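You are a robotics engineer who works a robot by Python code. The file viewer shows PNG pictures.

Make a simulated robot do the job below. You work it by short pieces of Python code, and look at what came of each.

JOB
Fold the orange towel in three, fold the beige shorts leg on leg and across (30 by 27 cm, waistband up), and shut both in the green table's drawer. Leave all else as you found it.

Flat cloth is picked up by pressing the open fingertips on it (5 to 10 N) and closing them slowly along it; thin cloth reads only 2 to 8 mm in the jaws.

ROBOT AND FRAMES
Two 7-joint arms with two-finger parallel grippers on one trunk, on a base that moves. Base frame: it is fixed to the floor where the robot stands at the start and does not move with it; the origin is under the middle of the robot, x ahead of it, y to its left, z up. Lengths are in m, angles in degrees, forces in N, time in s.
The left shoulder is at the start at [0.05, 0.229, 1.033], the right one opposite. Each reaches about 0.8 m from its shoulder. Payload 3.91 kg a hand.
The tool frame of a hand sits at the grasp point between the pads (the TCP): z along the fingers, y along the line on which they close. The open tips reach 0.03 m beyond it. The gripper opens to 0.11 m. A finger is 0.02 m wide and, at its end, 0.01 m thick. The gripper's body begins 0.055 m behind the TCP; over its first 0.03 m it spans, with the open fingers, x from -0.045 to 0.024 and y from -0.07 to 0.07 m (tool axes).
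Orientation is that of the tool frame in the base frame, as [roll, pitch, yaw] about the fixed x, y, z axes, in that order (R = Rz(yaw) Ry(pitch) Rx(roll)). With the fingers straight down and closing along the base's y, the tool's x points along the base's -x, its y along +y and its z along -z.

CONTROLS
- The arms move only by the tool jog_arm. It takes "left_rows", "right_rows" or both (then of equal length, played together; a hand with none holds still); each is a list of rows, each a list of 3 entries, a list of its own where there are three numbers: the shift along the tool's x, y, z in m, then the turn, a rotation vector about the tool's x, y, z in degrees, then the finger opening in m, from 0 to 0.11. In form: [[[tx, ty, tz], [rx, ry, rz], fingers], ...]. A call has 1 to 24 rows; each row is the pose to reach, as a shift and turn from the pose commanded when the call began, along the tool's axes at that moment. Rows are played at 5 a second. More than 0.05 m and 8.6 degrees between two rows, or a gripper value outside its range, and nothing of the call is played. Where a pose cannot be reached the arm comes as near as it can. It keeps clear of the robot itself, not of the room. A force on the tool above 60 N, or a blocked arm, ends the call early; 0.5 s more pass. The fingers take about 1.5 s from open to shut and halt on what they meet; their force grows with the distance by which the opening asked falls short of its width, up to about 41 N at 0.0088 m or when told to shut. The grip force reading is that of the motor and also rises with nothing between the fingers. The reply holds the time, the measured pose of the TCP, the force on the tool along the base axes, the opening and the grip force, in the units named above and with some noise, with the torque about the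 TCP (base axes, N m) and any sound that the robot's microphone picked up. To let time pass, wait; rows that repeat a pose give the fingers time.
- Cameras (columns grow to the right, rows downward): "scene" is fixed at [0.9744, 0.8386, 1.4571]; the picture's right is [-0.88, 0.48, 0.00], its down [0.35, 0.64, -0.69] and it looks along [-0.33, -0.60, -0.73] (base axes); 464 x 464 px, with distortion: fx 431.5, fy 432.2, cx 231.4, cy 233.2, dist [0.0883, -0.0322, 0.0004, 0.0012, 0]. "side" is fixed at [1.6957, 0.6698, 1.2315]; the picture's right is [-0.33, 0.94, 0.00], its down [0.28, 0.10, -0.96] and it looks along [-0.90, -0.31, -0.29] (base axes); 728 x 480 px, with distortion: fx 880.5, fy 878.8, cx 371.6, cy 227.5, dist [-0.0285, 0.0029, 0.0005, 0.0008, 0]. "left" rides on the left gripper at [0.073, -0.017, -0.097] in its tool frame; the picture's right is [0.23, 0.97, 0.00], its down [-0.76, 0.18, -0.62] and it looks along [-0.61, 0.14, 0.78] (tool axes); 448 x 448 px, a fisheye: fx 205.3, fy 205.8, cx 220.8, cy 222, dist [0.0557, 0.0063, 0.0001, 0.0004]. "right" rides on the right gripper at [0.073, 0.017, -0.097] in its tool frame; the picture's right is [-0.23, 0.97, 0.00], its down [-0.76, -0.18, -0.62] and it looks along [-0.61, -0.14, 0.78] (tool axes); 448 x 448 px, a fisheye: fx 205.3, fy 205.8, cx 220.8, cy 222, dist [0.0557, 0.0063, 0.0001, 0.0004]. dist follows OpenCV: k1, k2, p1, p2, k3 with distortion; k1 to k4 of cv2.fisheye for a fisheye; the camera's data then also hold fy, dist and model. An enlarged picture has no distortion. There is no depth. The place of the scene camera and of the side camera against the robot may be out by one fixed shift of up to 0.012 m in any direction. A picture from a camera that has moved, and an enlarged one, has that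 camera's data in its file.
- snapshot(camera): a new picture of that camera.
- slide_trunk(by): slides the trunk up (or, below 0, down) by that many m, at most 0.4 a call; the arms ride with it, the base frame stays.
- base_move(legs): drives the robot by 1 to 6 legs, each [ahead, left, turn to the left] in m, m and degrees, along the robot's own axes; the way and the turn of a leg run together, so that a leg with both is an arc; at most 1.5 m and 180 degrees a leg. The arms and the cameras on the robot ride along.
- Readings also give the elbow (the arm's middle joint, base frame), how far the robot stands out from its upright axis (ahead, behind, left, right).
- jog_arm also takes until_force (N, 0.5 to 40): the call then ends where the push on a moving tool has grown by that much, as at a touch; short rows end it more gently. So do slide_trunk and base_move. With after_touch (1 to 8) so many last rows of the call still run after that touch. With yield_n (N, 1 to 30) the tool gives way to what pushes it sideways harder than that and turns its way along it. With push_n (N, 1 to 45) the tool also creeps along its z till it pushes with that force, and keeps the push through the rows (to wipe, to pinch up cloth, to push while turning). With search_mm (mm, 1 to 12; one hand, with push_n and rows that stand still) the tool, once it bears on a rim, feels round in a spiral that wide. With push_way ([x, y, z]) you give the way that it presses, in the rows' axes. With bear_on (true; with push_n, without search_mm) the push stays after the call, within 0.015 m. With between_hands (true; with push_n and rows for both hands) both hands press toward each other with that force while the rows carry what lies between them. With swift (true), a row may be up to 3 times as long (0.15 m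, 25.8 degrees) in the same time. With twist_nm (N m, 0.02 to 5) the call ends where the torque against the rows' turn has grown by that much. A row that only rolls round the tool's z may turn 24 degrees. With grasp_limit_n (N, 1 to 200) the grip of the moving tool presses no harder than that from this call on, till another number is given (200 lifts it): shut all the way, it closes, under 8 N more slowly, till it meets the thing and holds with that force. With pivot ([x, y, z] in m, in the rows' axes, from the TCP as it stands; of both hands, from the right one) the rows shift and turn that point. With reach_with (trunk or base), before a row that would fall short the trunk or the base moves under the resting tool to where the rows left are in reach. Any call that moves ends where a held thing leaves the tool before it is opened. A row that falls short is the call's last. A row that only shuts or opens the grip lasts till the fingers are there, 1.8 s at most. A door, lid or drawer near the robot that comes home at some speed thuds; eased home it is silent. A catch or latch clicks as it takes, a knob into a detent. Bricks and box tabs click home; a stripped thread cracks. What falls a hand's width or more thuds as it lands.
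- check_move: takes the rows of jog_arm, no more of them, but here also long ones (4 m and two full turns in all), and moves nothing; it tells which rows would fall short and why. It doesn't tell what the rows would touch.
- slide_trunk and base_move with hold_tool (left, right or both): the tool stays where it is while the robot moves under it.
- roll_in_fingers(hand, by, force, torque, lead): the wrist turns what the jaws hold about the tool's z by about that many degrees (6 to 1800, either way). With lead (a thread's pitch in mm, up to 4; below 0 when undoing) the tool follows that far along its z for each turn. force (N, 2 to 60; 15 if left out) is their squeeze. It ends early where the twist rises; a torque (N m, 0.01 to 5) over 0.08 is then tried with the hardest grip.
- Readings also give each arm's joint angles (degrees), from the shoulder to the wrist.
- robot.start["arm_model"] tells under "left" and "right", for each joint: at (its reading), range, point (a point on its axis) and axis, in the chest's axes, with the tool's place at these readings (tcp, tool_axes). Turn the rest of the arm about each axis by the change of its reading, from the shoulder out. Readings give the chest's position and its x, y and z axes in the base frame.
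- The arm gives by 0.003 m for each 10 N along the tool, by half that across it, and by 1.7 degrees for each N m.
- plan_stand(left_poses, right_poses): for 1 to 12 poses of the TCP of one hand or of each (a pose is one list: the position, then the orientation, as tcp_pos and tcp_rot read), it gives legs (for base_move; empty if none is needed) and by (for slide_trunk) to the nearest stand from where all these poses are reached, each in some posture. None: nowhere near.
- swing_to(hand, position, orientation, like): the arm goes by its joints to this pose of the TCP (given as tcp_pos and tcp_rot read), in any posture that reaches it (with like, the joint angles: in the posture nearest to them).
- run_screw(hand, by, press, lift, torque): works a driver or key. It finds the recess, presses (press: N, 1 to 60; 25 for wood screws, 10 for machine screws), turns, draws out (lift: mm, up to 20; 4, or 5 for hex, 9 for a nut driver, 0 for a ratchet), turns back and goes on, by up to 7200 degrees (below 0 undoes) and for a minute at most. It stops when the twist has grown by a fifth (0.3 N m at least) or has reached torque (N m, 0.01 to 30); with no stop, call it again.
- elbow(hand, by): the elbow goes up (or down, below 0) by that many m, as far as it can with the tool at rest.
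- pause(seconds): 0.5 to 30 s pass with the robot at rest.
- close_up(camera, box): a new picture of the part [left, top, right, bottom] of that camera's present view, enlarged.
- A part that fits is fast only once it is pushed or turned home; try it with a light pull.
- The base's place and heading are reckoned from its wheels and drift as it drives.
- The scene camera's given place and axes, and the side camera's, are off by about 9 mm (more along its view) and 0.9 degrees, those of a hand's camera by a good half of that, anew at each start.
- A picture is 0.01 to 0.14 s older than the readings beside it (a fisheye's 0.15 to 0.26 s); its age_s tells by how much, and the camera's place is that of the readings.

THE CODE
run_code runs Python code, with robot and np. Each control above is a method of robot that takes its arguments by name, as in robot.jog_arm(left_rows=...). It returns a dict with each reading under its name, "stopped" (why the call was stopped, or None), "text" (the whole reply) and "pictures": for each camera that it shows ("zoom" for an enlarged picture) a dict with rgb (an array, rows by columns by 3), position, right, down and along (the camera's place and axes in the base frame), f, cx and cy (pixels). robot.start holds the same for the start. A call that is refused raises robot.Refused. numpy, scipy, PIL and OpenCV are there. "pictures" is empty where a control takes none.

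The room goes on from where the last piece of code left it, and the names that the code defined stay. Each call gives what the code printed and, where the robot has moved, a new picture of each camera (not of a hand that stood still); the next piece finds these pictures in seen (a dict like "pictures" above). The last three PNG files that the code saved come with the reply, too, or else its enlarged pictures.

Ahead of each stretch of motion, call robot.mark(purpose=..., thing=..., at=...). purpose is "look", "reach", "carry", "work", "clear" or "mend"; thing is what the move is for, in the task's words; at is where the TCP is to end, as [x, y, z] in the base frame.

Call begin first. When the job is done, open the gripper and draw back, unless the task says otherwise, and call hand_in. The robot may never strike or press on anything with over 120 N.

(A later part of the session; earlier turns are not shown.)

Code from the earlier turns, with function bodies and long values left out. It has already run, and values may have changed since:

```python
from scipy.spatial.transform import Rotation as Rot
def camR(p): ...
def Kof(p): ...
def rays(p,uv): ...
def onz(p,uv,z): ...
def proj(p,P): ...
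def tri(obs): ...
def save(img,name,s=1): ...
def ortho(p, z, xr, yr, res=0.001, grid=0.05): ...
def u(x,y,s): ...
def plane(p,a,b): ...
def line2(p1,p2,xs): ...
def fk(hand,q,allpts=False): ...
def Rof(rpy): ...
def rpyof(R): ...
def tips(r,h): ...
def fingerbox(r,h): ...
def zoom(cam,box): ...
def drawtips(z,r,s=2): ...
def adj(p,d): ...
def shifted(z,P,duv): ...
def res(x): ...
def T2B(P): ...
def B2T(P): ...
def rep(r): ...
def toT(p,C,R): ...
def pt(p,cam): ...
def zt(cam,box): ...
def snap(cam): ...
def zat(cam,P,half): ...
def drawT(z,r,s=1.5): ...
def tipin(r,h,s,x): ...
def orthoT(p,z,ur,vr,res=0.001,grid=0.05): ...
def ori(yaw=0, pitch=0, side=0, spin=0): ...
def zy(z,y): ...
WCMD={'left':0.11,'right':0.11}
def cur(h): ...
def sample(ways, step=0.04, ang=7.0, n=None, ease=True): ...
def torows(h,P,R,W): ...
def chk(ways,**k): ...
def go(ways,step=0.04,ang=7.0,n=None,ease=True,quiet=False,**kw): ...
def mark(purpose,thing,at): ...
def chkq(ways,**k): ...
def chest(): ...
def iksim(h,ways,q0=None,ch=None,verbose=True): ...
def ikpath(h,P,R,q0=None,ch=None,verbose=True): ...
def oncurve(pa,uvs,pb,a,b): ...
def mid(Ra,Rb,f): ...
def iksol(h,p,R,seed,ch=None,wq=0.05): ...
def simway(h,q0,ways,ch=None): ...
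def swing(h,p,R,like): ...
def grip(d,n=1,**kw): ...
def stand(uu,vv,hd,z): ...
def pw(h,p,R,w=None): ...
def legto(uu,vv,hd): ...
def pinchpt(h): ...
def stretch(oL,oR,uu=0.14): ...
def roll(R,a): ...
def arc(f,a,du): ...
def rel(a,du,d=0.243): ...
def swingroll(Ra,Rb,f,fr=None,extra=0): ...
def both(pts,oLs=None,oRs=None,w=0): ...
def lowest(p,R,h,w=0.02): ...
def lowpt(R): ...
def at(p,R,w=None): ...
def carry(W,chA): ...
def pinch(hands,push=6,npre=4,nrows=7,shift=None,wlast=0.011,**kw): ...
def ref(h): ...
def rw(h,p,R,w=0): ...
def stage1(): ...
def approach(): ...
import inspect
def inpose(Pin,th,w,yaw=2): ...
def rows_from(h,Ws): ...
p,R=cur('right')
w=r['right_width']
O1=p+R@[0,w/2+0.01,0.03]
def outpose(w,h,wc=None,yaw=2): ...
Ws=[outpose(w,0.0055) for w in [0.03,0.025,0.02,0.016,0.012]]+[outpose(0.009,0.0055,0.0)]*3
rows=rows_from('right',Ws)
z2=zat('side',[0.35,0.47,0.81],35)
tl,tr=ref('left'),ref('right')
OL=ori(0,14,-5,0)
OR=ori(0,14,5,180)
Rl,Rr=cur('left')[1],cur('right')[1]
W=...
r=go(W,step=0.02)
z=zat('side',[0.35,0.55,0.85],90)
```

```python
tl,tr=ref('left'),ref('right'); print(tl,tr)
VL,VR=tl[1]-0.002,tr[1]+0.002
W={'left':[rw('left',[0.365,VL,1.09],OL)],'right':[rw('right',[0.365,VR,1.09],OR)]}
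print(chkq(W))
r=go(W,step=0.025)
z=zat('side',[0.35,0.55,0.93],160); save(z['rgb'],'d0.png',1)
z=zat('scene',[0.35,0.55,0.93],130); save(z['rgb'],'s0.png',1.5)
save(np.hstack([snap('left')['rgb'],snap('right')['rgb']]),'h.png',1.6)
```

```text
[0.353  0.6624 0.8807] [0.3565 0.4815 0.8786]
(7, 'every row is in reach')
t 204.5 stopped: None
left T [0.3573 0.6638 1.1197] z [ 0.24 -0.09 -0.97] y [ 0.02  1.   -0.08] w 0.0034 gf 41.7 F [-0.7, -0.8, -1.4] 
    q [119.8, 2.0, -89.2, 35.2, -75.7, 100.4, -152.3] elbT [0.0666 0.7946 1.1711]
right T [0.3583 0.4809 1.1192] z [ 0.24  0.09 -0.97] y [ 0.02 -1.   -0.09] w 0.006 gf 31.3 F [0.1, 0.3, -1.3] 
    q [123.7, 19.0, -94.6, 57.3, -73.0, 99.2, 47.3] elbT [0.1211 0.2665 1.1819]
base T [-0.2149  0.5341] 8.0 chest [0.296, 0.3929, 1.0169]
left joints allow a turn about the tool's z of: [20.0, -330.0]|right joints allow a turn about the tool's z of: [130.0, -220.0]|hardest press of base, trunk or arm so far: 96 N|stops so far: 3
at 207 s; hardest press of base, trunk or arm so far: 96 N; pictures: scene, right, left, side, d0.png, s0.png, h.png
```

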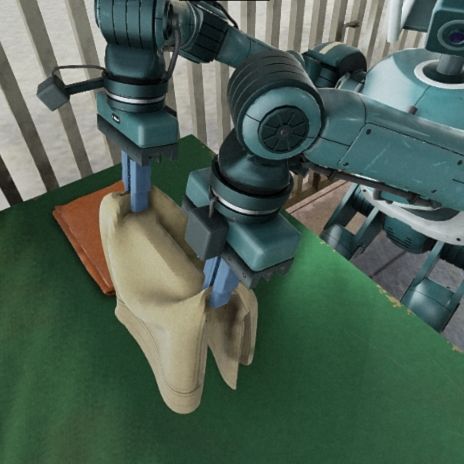

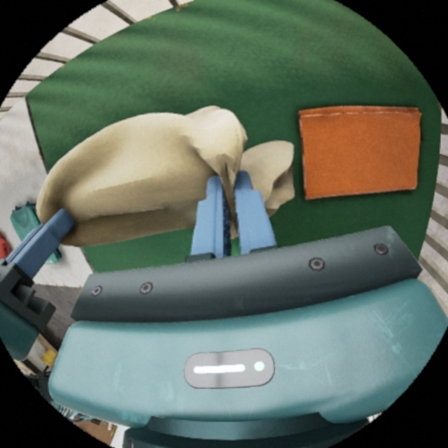

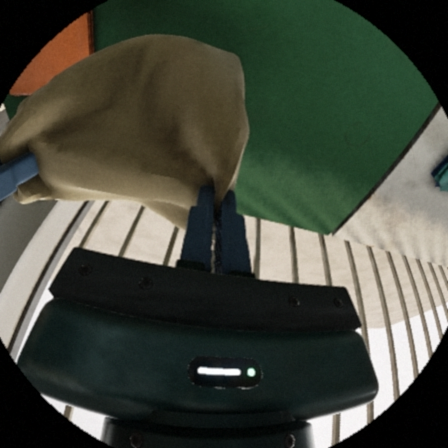

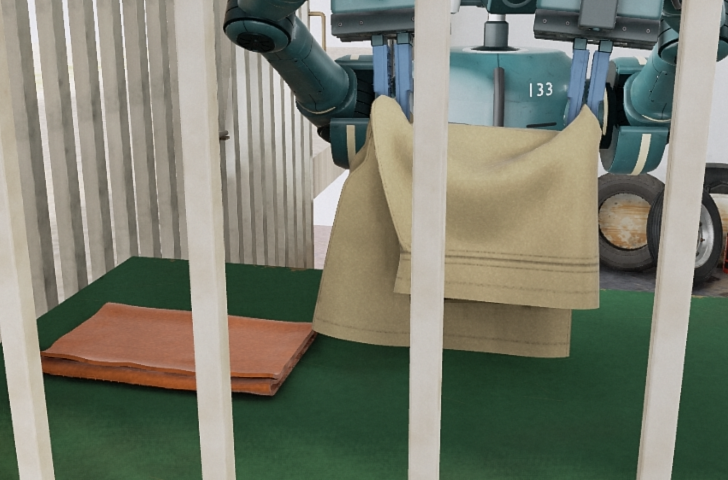

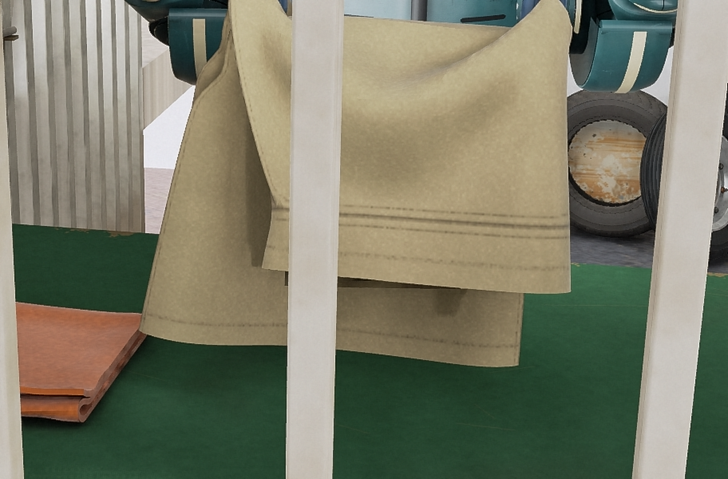

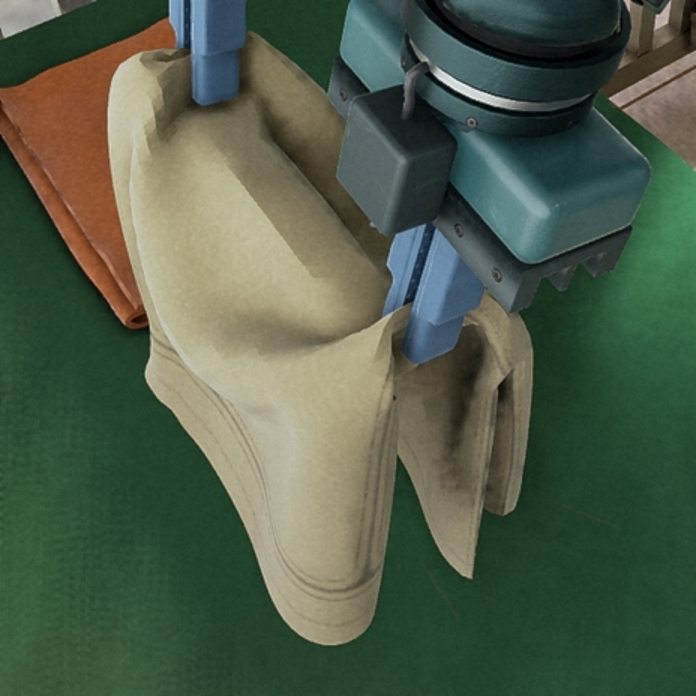

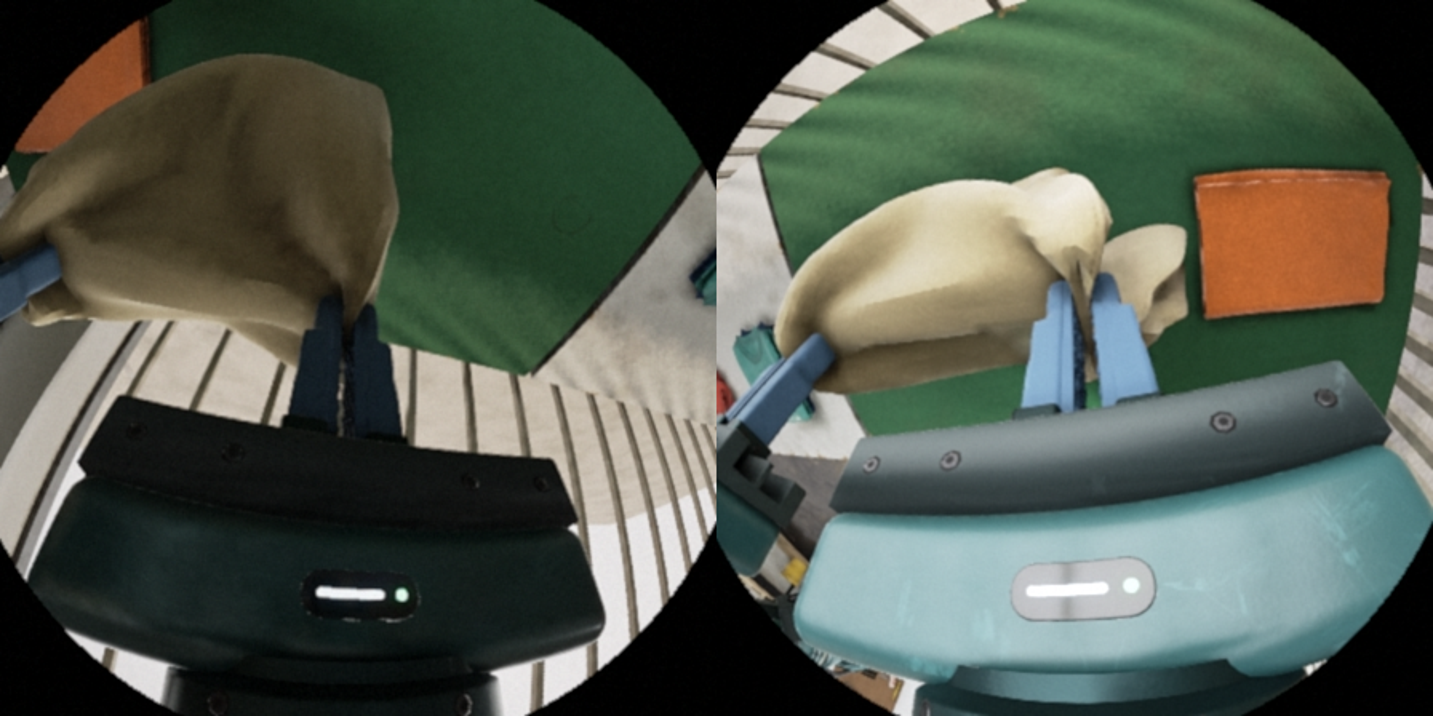

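```python
dv=0.035
def layW(pit,uend=0.115,zend=0.845):
    pts=[(0.36,0.7,1.075,14),(0.33,1,1.035,15),(0.235,1,0.93,(15+pit)/2),(uend,1,zend,pit)]
    return {'left':[rw('left',[a,VL+dv*f,z],ori(0,p,-5,0)) for a,f,z,p in pts],
            'right':[rw('right',[a,VR+dv*f,z],ori(0,p,5,180)) for a,f,z,p in pts]}
for pit in (15,22,30,38):
    for ue in (0.115,0.14):
        print(pit,ue,chkq(layW(pit,ue)))
```

```text
15 0.115 (11, 'every row is in reach')
15 0.14 (11, 'every row is in reach')
22 0.115 (11, 'every row is in reach')
22 0.14 (11, 'every row is in reach')
30 0.115 (11, 'left hand would fall short: row 11 (row 11: joint 4 at its end (1 is at the shoulder); short by 0.013 m and 1.0 degrees; the last pose is in reach with the trunk moved by -0.1 m; with reach_with the robot looks for a place from which the rows are in reach)')
30 0.14 (11, 'every row is in reach')
38 0.115 (12, 'left hand would fall short: row 11, 12 (row 11: joint 4 at its end (1 is at the shoulder); short by 0.024 m and 2.0 degrees; the last pose is in reach with the trunk moved by -0.15 m; with reach_with the robot looks for a place from which the rows are in reach)\nright hand would fall short: row 12 (row 12: joint 4 at its end (1 is at the shoulder); short by 0.008 m and 1.0 degrees; the last pose is in reach with the trunk moved by -0.05 m; with reach_with the robot looks for a place from which the rows are in reach)')
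38 0.14 (11, 'left hand would fall short: row 11 (row 11: joint 4 at its end (1 is at the shoulder); short by 0.014 m and 1.0 degrees; the last pose is in reach with the trunk moved by -0.1 m; with reach_with the robot looks for a place from which the rows are in reach)')
at 207 s; hardest press of base, trunk or arm so far: 96 N; pictures: scene, side
```

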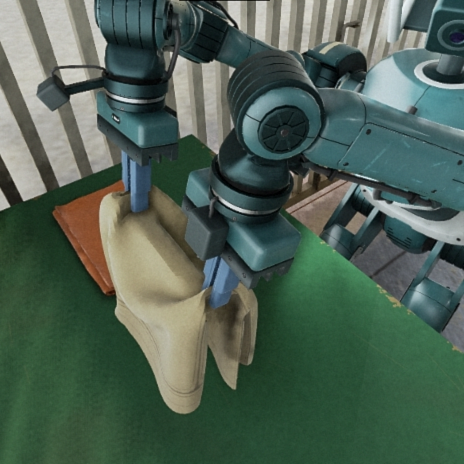

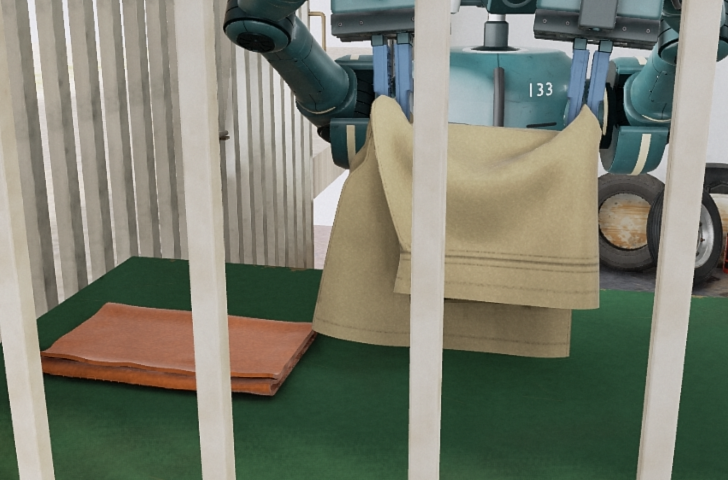

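```python
W=layW(22,0.14,0.865)
print(chkq(W))
mark('work','beige shorts',[0.13,0.605,0.87])
r=go(W,step=0.025)
z=zat('side',[0.25,0.58,0.83],110); save(z['rgb'],'d0.png',1)
z=zat('scene',[0.22,0.58,0.83],110); save(z['rgb'],'s0.png',1.5)
save(np.hstack([snap('left')['rgb'],snap('right')['rgb']]),'h.png',1.6)
```

```text
(11, 'every row is in reach')
t 211.1 stopped: None
left T [0.1292 0.6972 0.8927] z [ 0.37 -0.09 -0.92] y [ 0.03  1.   -0.08] w 0.0034 gf 41.2 F [-1.1, -1.2, -0.7] 
    q [109.6, 46.1, -98.2, 135.1, -97.2, 76.3, -97.9] elbT [-0.0154  1.0038  1.091 ]
right T [0.1292 0.5153 0.8924] z [ 0.37  0.09 -0.93] y [ 0.03 -1.   -0.08] w 0.006 gf 30.7 F [0.2, 0.2, -0.2] 
    q [118.0, 28.9, -103.4, 134.0, -94.2, 76.9, 112.4] elbT [0.1287 0.2161 1.1441]
base T [-0.2149  0.5341] 8.0 chest [0.2959, 0.3928, 1.0167]
left joints allow a turn about the tool's z of: [70.0, -270.0]|right joints allow a turn about the tool's z of: [60.0, -280.0]|hardest press of base, trunk or arm so far: 96 N|stops so far: 3
at 211 s; hardest press of base, trunk or arm so far: 96 N; pictures: scene, right, left, side, d0.png, s0.png, h.png
```

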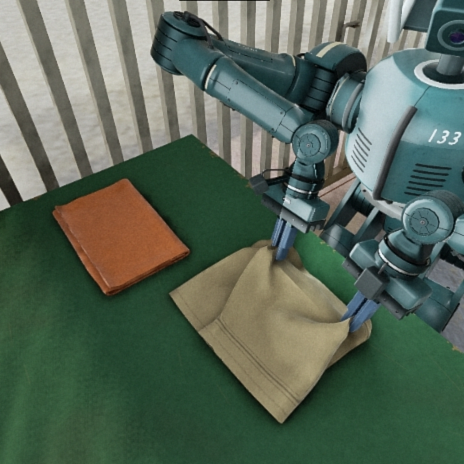

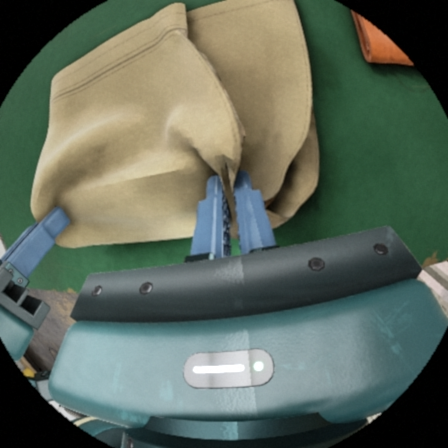

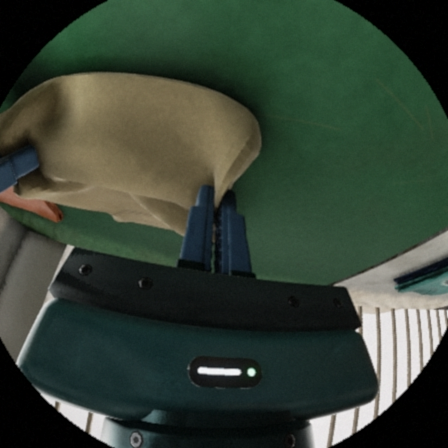

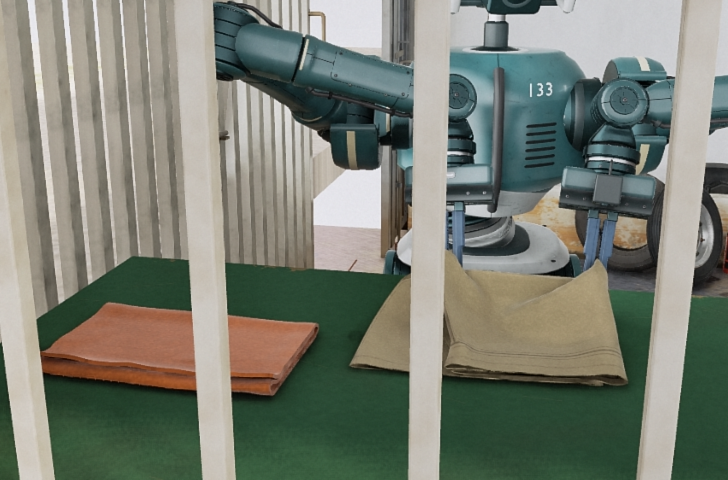

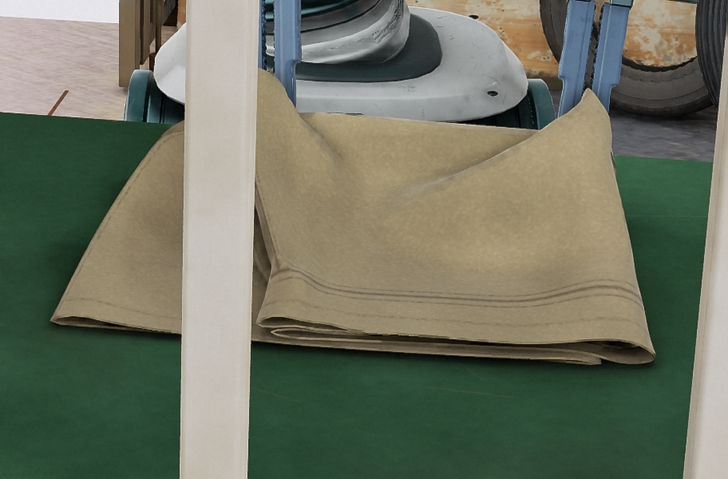

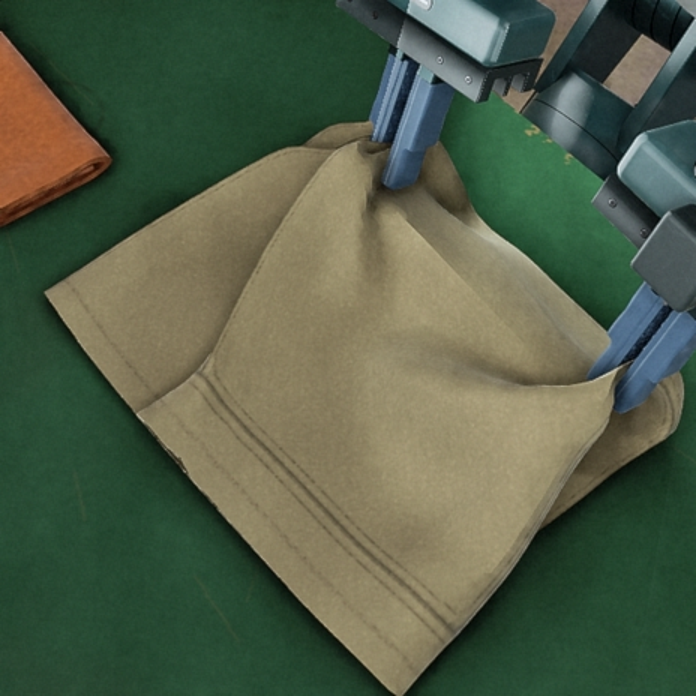

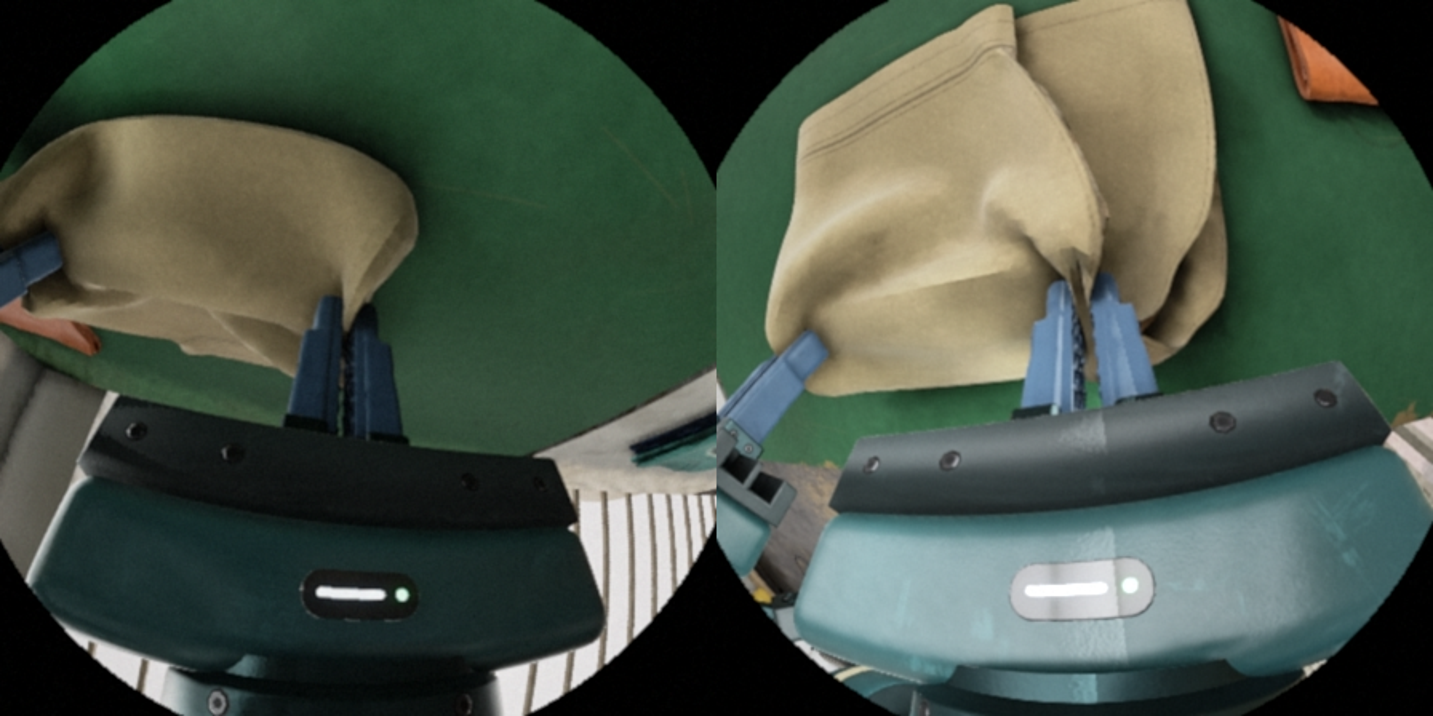

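```python
p=zat('scene',[0.22,0.58,0.82],125)
save(orthoT(p,0.81,(0.0,0.45),(0.3,0.85),res=0.0006),'o.png',1)
```

```text
at 211 s; hardest press of base, trunk or arm so far: 96 N; pictures: o.png
```

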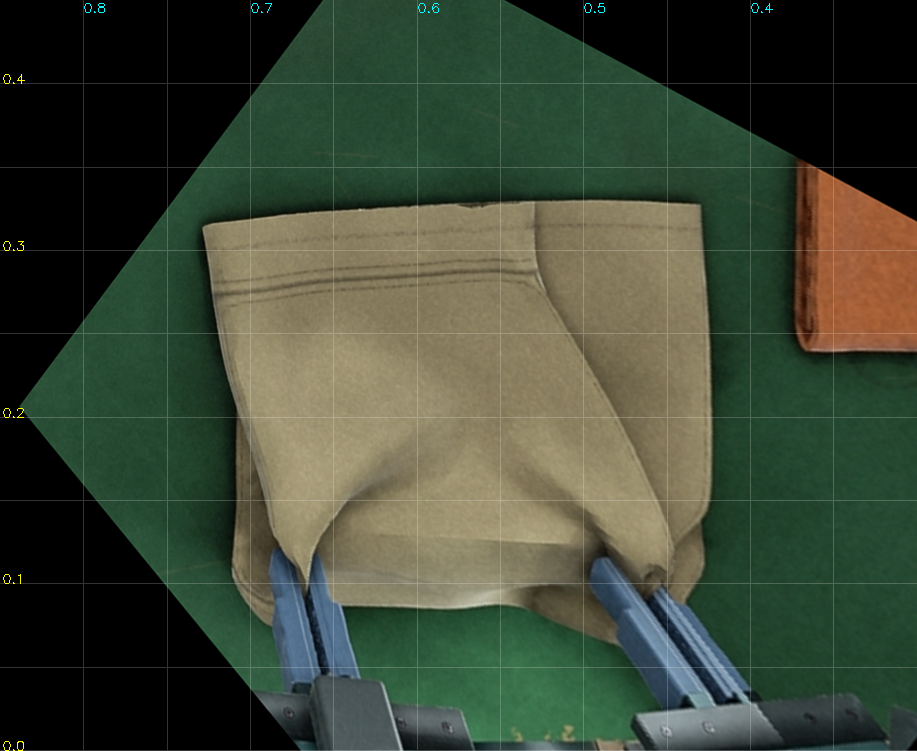

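```python
OL2=ori(0,22,-5,0); OR2=ori(0,22,5,180)
vl,vr=VL+dv,VR+dv
W={'left':[rw('left',[0.131,vl-0.002,0.828],OL2)],'right':[rw('right',[0.131,vr-0.002,0.828],OR2)]}
print(chkq(W))
r=go(W,n=4)
if not r['stopped']:
    mark('clear','beige shorts',[0.13,0.605,0.93])
    W={'left':[rw('left',[0.131,vl+0.006,0.831],OL2,0.03),rw('left',[0.131,vl+0.012,0.838],OL2,0.052),rw('left',[0.135,vl+0.016,0.90],OL2,0.06)],
       'right':[rw('right',[0.131,vr-0.010,0.831],OR2,0.03),rw('right',[0.131,vr-0.016,0.838],OR2,0.052),rw('right',[0.135,vr-0.02,0.90],OR2,0.06)]}
    def lin(h,Ws,ns):
        p0,R0=cur(h); prev=(p0,R0,WCMD[h]); out=[]
        for w_,n_ in zip(Ws,ns):
            for i in range(1,n_+1):
                f=i/n_; out.append((prev[0]*(1-f)+w_[0]*f,mid(prev[1],w_[1],f),prev[2]*(1-f)+w_[2]*f))
            prev=w_
        return out
    def golin(W,ns,**kw):
        L={h:lin(h,Ws,ns) for h,Ws in W.items()}
        r=robot.jog_arm(**{h+'_rows':rows_from(h,l) for h,l in L.items()},**kw)
        for h,l in L.items(): WCMD[h]=float(l[-1][2])
        rep(r); return r
    r=golin(W,[3,2,3])
p=zat('scene',[0.22,0.58,0.82],125)
save(orthoT(p,0.81,(0.0,0.45),(0.3,0.85),res=0.0006),'o.png',1)
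z=zat('side',[0.25,0.58,0.83],110); save(z['rgb'],'d0.png',1)
save(np.hstack([snap('left')['rgb'],snap('right')['rgb']]),'h.png',1.6)
```

```text
(3, 'every row is in reach')
t 212.6 stopped: None
left T [0.1194 0.6958 0.8558] z [ 0.38 -0.09 -0.92] y [ 0.04  1.   -0.08] w 0.0034 gf 41.1 F [-1.0, -2.1, -0.1] 
    q [106.2, 45.8, -102.9, 138.1, -105.4, 73.8, -93.8] elbT [-0.0104  1.004   1.076 ]
right T [0.1198 0.514  0.8563] z [ 0.37  0.09 -0.92] y [ 0.03 -1.   -0.08] w 0.006 gf 30.8 F [-0.4, 1.4, 1.0] 
    q [114.2, 26.9, -107.4, 136.6, -102.0, 75.8, 118.3] elbT [0.1392 0.2279 1.1272]
base T [-0.2149  0.5341] 8.0 chest [0.296, 0.3929, 1.016]
left joints allow a turn about the tool's z of: [80.0, -270.0]|right joints allow a turn about the tool's z of: [60.0, -290.0]|hardest press of base, trunk or arm so far: 96 N|stops so far: 3
t 214.8 stopped: None
left T [0.1233 0.7145 0.9275] z [ 0.38 -0.09 -0.92] y [ 0.03  1.   -0.08] w 0.06 gf 0.1 F [-1.1, -0.4, -0.5] 
    q [114.1, 50.4, -95.0, 135.2, -90.1, 78.8, -102.6] elbT [-0.0398  1.018   1.101 ]
right T [0.1236 0.4956 0.9273] z [ 0.38  0.09 -0.92] y [ 0.03 -1.   -0.08] w 0.0605 gf 0.0 F [0.1, -0.2, -0.2] 
    q [122.7, 33.8, -99.6, 135.8, -87.6, 79.5, 108.8] elbT [0.1104 0.1902 1.1581]
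base T [-0.2149  0.5341] 8.0 chest [0.2961, 0.3929, 1.0161]
left joints allow a turn about the tool's z of: [70.0, -270.0]|right joints allow a turn about the tool's z of: [60.0, -280.0]|hardest press of base, trunk or arm so far: 96 N|stops so far: 3
at 215 s; hardest press of base, trunk or arm so far: 96 N; pictures: scene, right, left, side, o.png, d0.png, h.png
```

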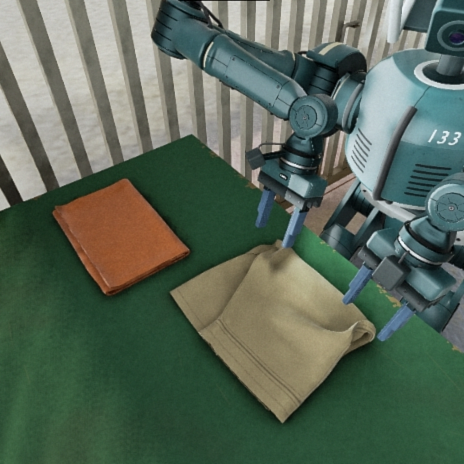

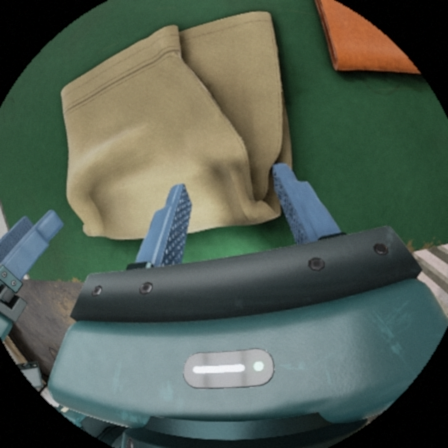

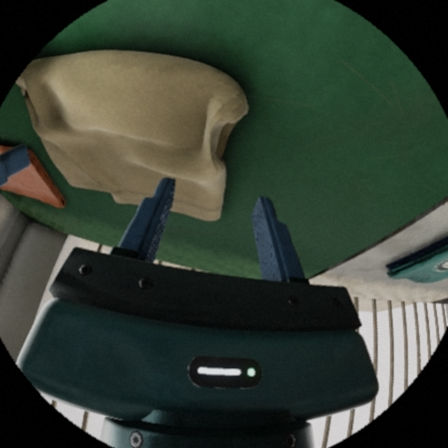

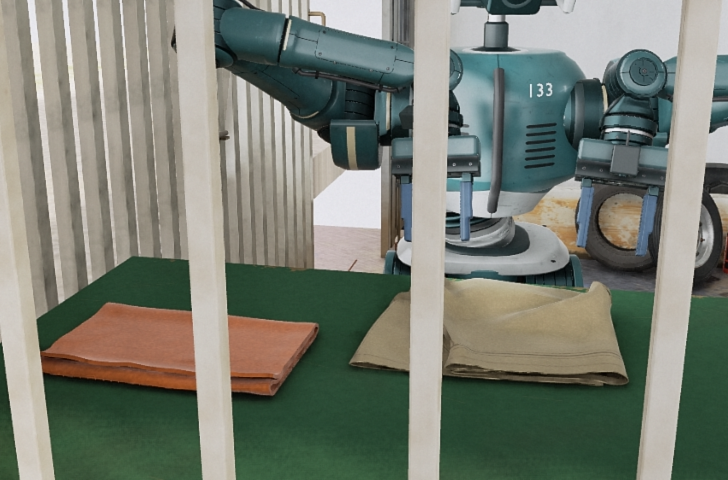

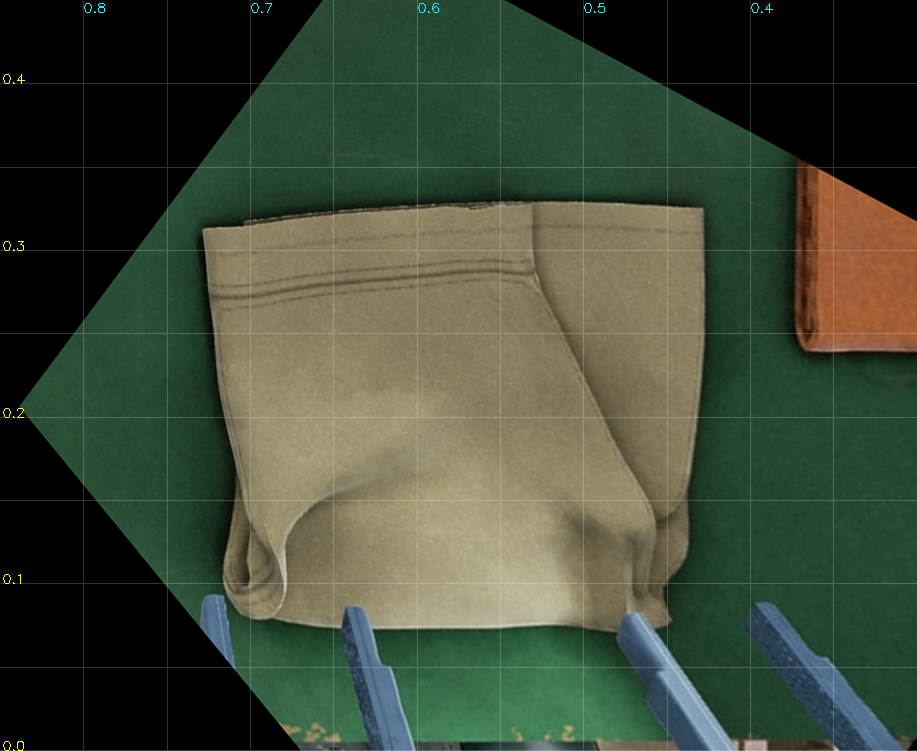

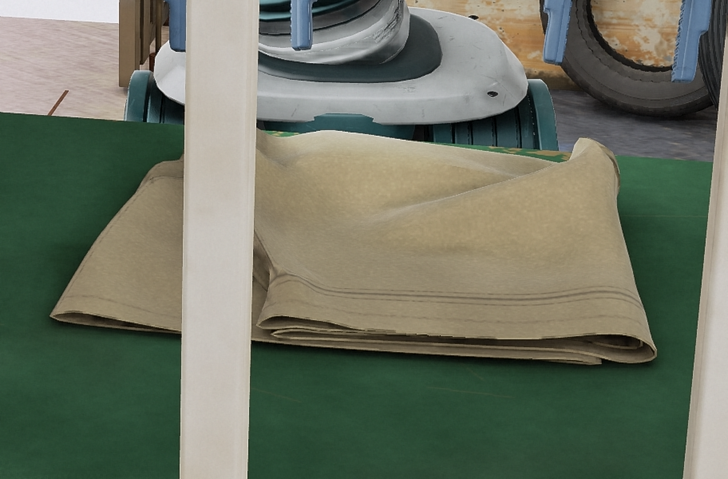

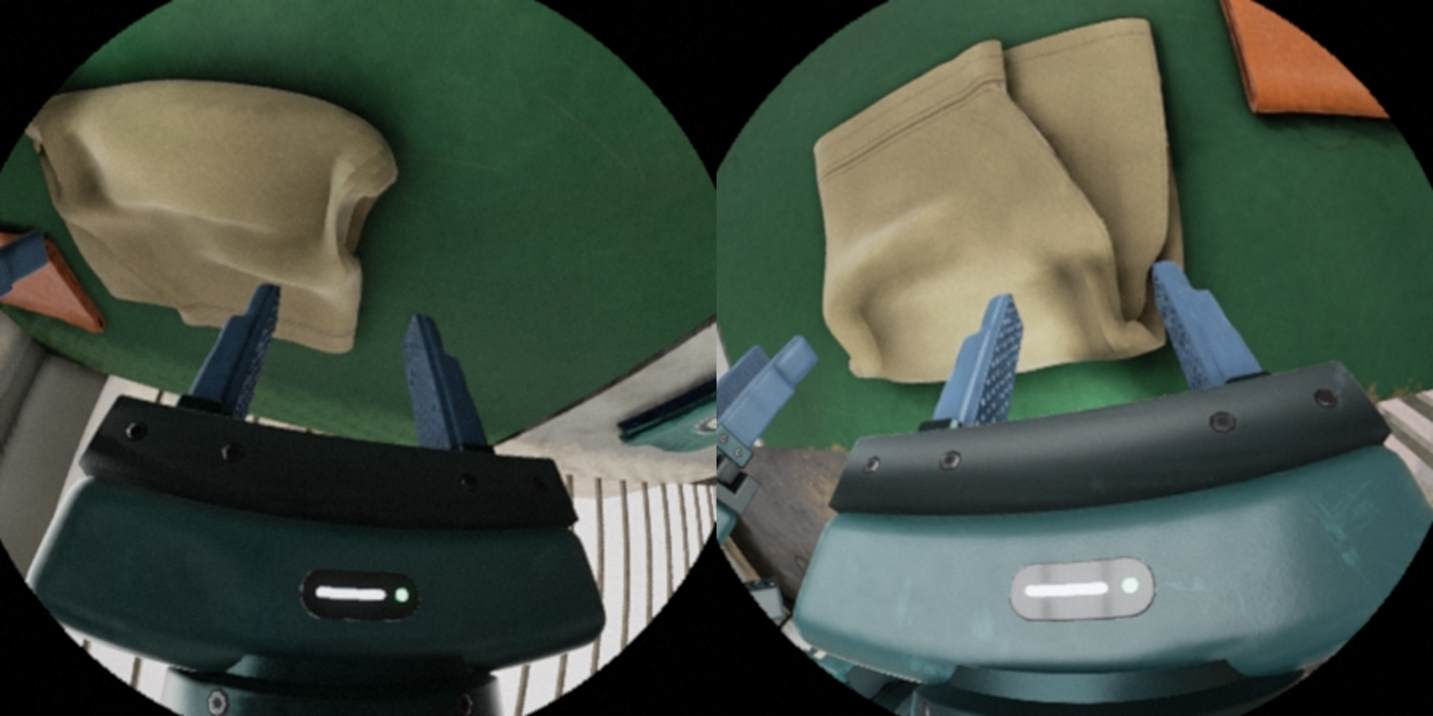

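```python
z=zat('scene',[0.12,0.69,0.83],42); save(z['rgb'],'s0.png',1.6)
z=zat('scene',[0.11,0.48,0.82],42); save(z['rgb'],'s1.png',1.6)
z=zt('left',[130,30,300,200]); save(z['rgb'],'l0.png',1.6)
```

```text
at 215 s; hardest press of base, trunk or arm so far: 96 N; pictures: s0.png, s1.png, l0.png
```

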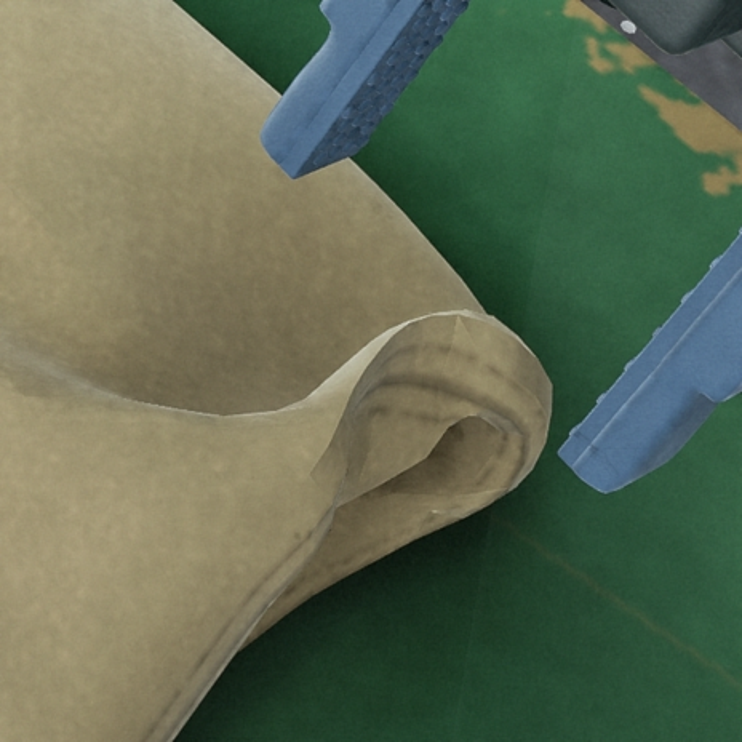

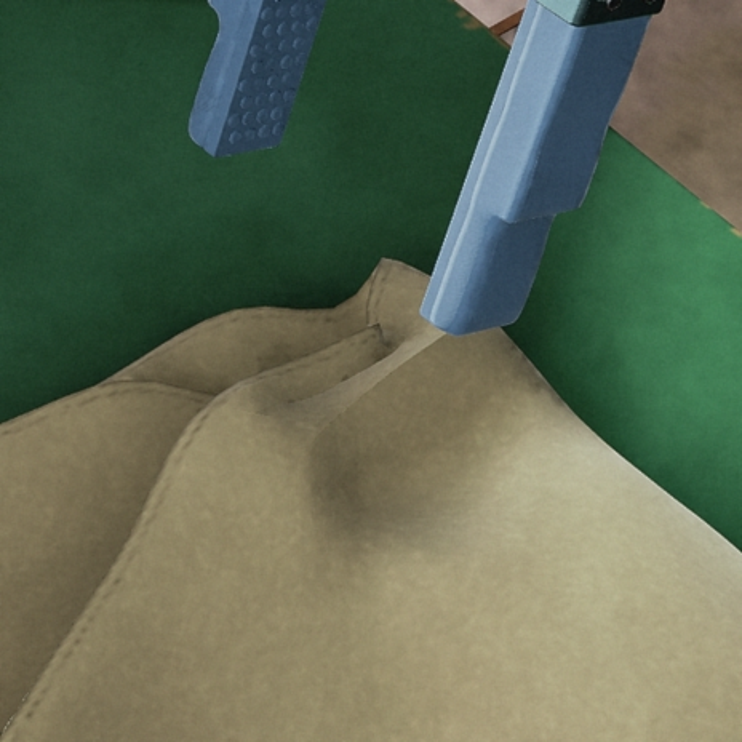

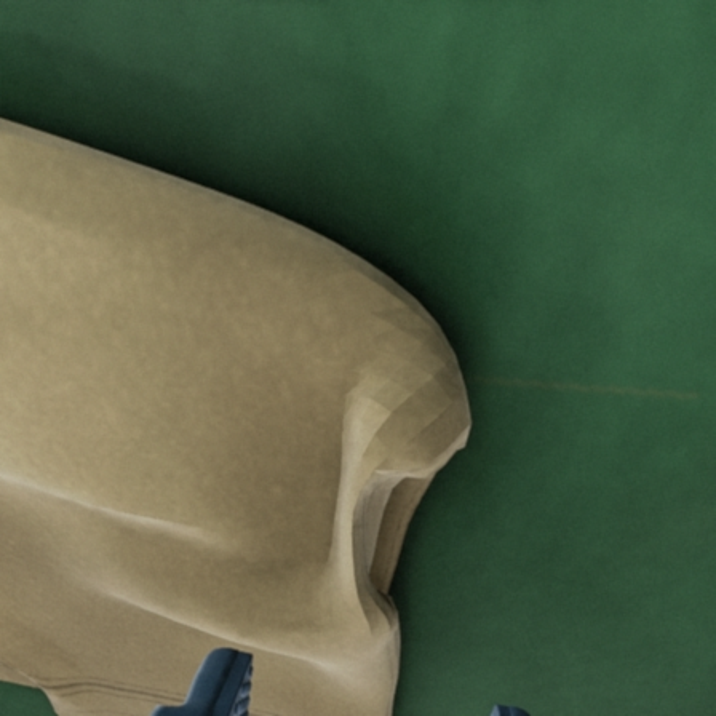

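```python
SL=ori(0,15,-12,0); SR=ori(0,15,12,180)
W={'left':[rw('left',[0.118,0.668,0.86],SL,0.02),rw('left',[0.115,0.668,0.822],SL,0.012),rw('left',[0.115,0.745,0.820],SL,0.012),rw('left',[0.115,0.765,0.87],SL,0.02)],
   'right':[rw('right',[0.118,0.535,0.86],SR,0.02),rw('right',[0.115,0.535,0.822],SR,0.012),rw('right',[0.115,0.455,0.820],SR,0.012),rw('right',[0.125,0.435,0.87],SR,0.02)]}
ns=[4,3,7,3]
L={h:lin(h,Ws,ns) for h,Ws in W.items()}
c=robot.check_move(**{h+'_rows':rows_from(h,l) for h,l in L.items()}); print(c['text'])
```

```text
right hand would fall short: row 14, 15 (row 14: joint 4 at its end (1 is at the shoulder); short by 0.012 m and 0.0 degrees; another posture of the arm reaches the last pose; with reach_with the robot looks for a place from which the rows are in reach)
at 215 s; hardest press of base, trunk or arm so far: 96 N; pictures: scene, side
```

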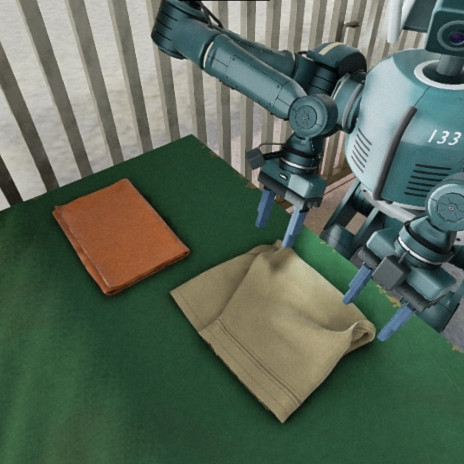

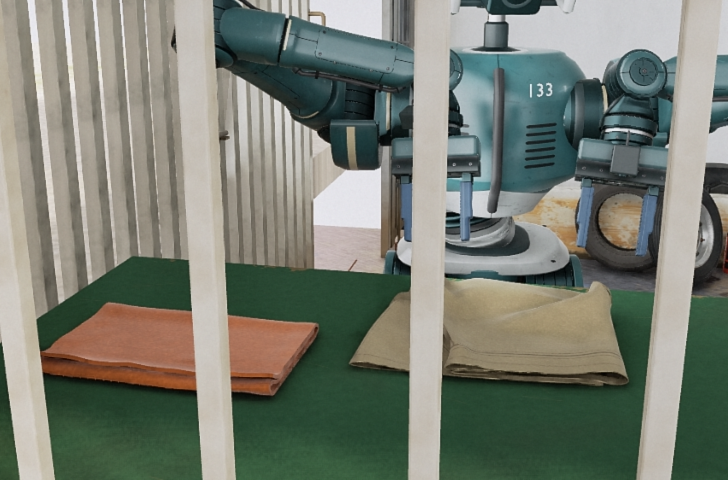

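```python
SL=ori(0,10,-12,0); SR=ori(0,4,12,180)
W={'left':[rw('left',[0.118,0.668,0.86],SL,0.02),rw('left',[0.115,0.668,0.821],SL,0.012),rw('left',[0.115,0.745,0.819],SL,0.012),rw('left',[0.115,0.765,0.87],SL,0.02)],
   'right':[rw('right',[0.118,0.535,0.86],SR,0.02),rw('right',[0.115,0.535,0.821],SR,0.012),rw('right',[0.115,0.455,0.819],SR,0.012),rw('right',[0.135,0.435,0.87],SR,0.02)]}
L={h:lin(h,Ws,ns) for h,Ws in W.items()}
c=robot.check_move(**{h+'_rows':rows_from(h,l) for h,l in L.items()}); print(c['text'])
if c['text'].startswith('every'):
    mark('work','beige shorts',[0.115,0.6,0.85])
    r=golin(W,ns)
    p=zat('scene',[0.22,0.58,0.82],125)
    save(orthoT(p,0.81,(0.0,0.45),(0.3,0.85),res=0.0006),'o.png',1)
    z=zat('side',[0.25,0.58,0.83],110); save(z['rgb'],'d0.png',1)
    save(np.hstack([snap('left')['rgb'],snap('right')['rgb']]),'h.png',1.6)
```

```text
every row is in reach
t 218.7 stopped: None
left T [0.1102 0.7716 0.8986] z [ 0.17 -0.21 -0.96] y [ 0.03  0.98 -0.21] w 0.0199 gf 0.1 F [-1.0, -0.2, -0.9] 
    q [109.1, 64.7, -96.8, 130.7, -78.6, 77.1, -123.0] elbT [-0.0975  1.0557  1.0631]
right T [0.1324 0.4293 0.9001] z [ 0.07  0.2  -0.98] y [ 0.02 -0.98 -0.2 ] w 0.0197 gf 0.1 F [0.2, -0.1, 0.5] 
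    q [115.2, 55.7, -101.5, 133.5, -75.9, 75.3, 83.8] elbT [0.0688 0.0947 1.0941]
base T [-0.2149  0.5341] 8.0 chest [0.2962, 0.393, 1.016]
left joints allow a turn about the tool's z of: [50.0, -300.0]|right joints allow a turn about the tool's z of: [90.0, -250.0]|hardest press of base, trunk or arm so far: 96 N|stops so far: 3
at 219 s; hardest press of base, trunk or arm so far: 96 N; pictures: scene, right, left, side, o.png, d0.png, h.png
```

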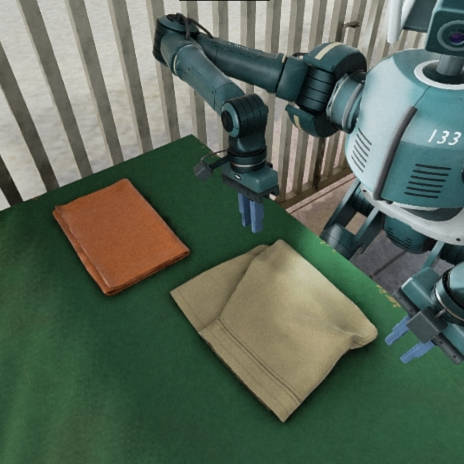

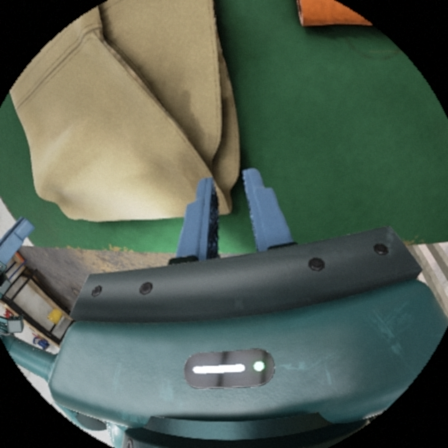

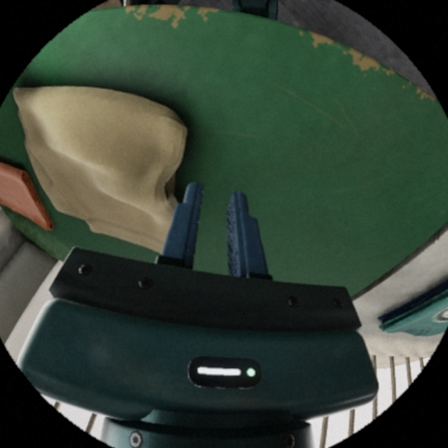

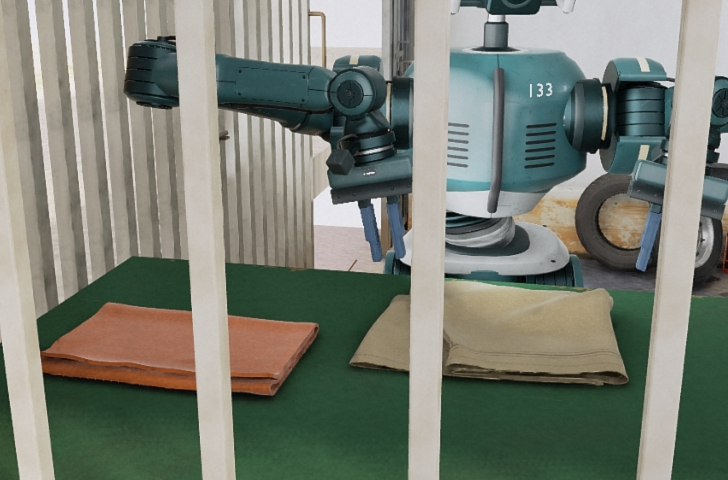

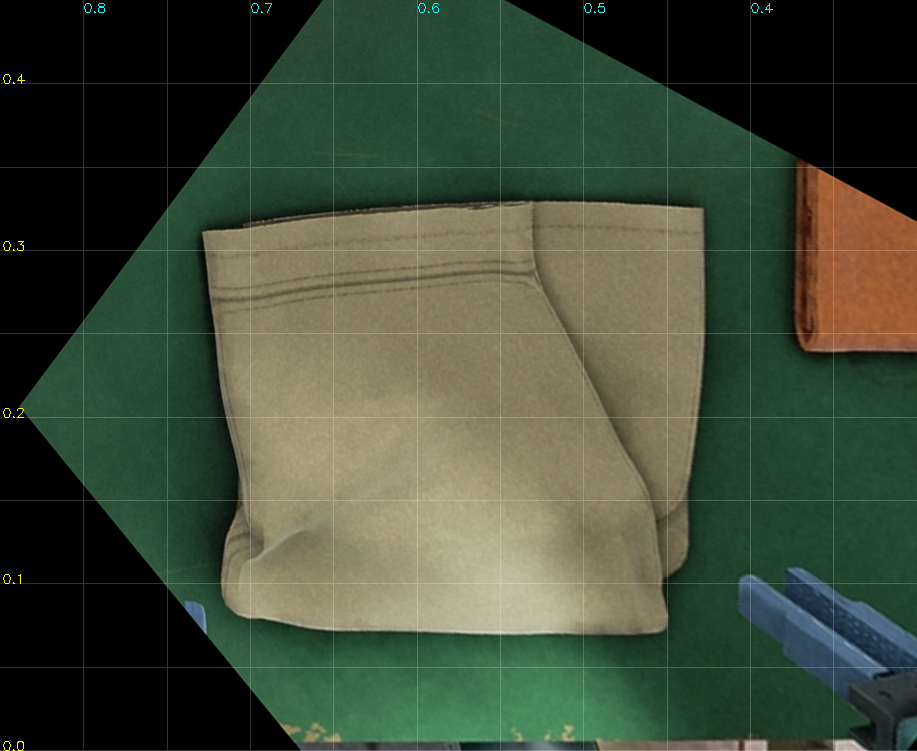

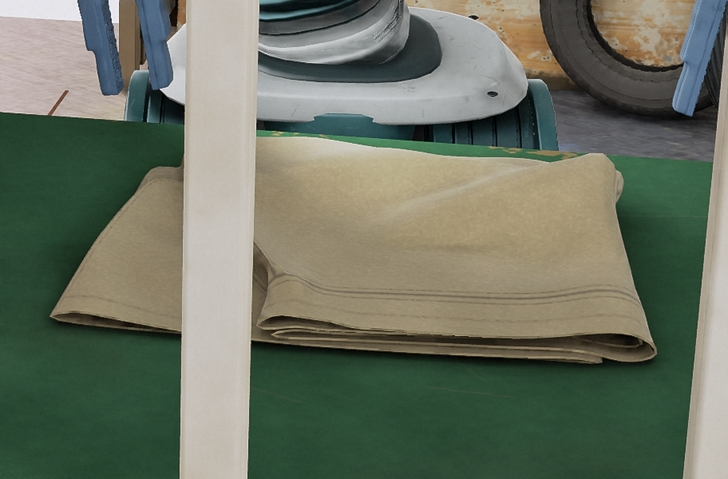

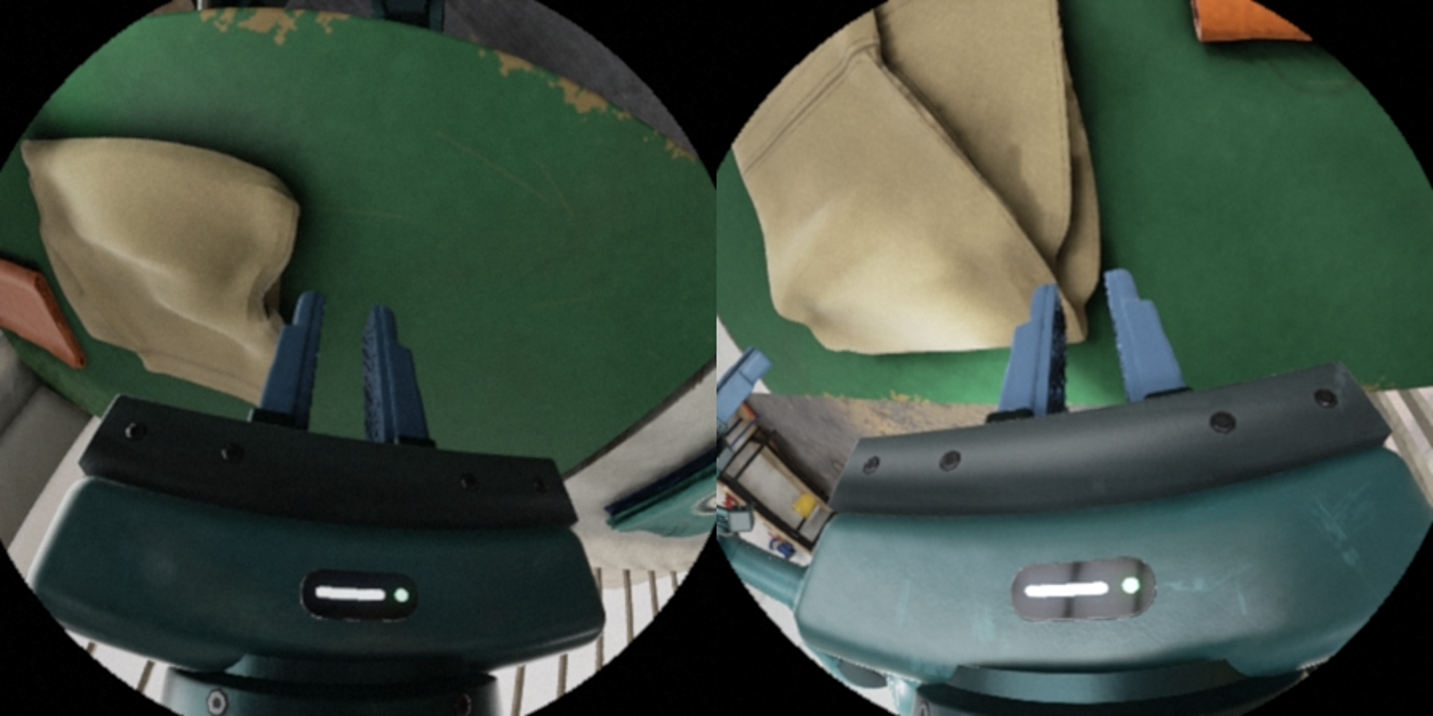

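```python
p=zat('scene',[0.33,0.25,0.81],90)
save(orthoT(p,0.81,(0.18,0.48),(0.05,0.47),res=0.0005),'o.png',1)
z=zat('scene',[0.33,0.37,0.81],50); save(z['rgb'],'s0.png',1.8)
z=zat('side',[0.33,0.33,0.81],45); save(z['rgb'],'d0.png',1)
```

```text
at 219 s; hardest press of base, trunk or arm so far: 96 N; pictures: o.png, s0.png, d0.png
```

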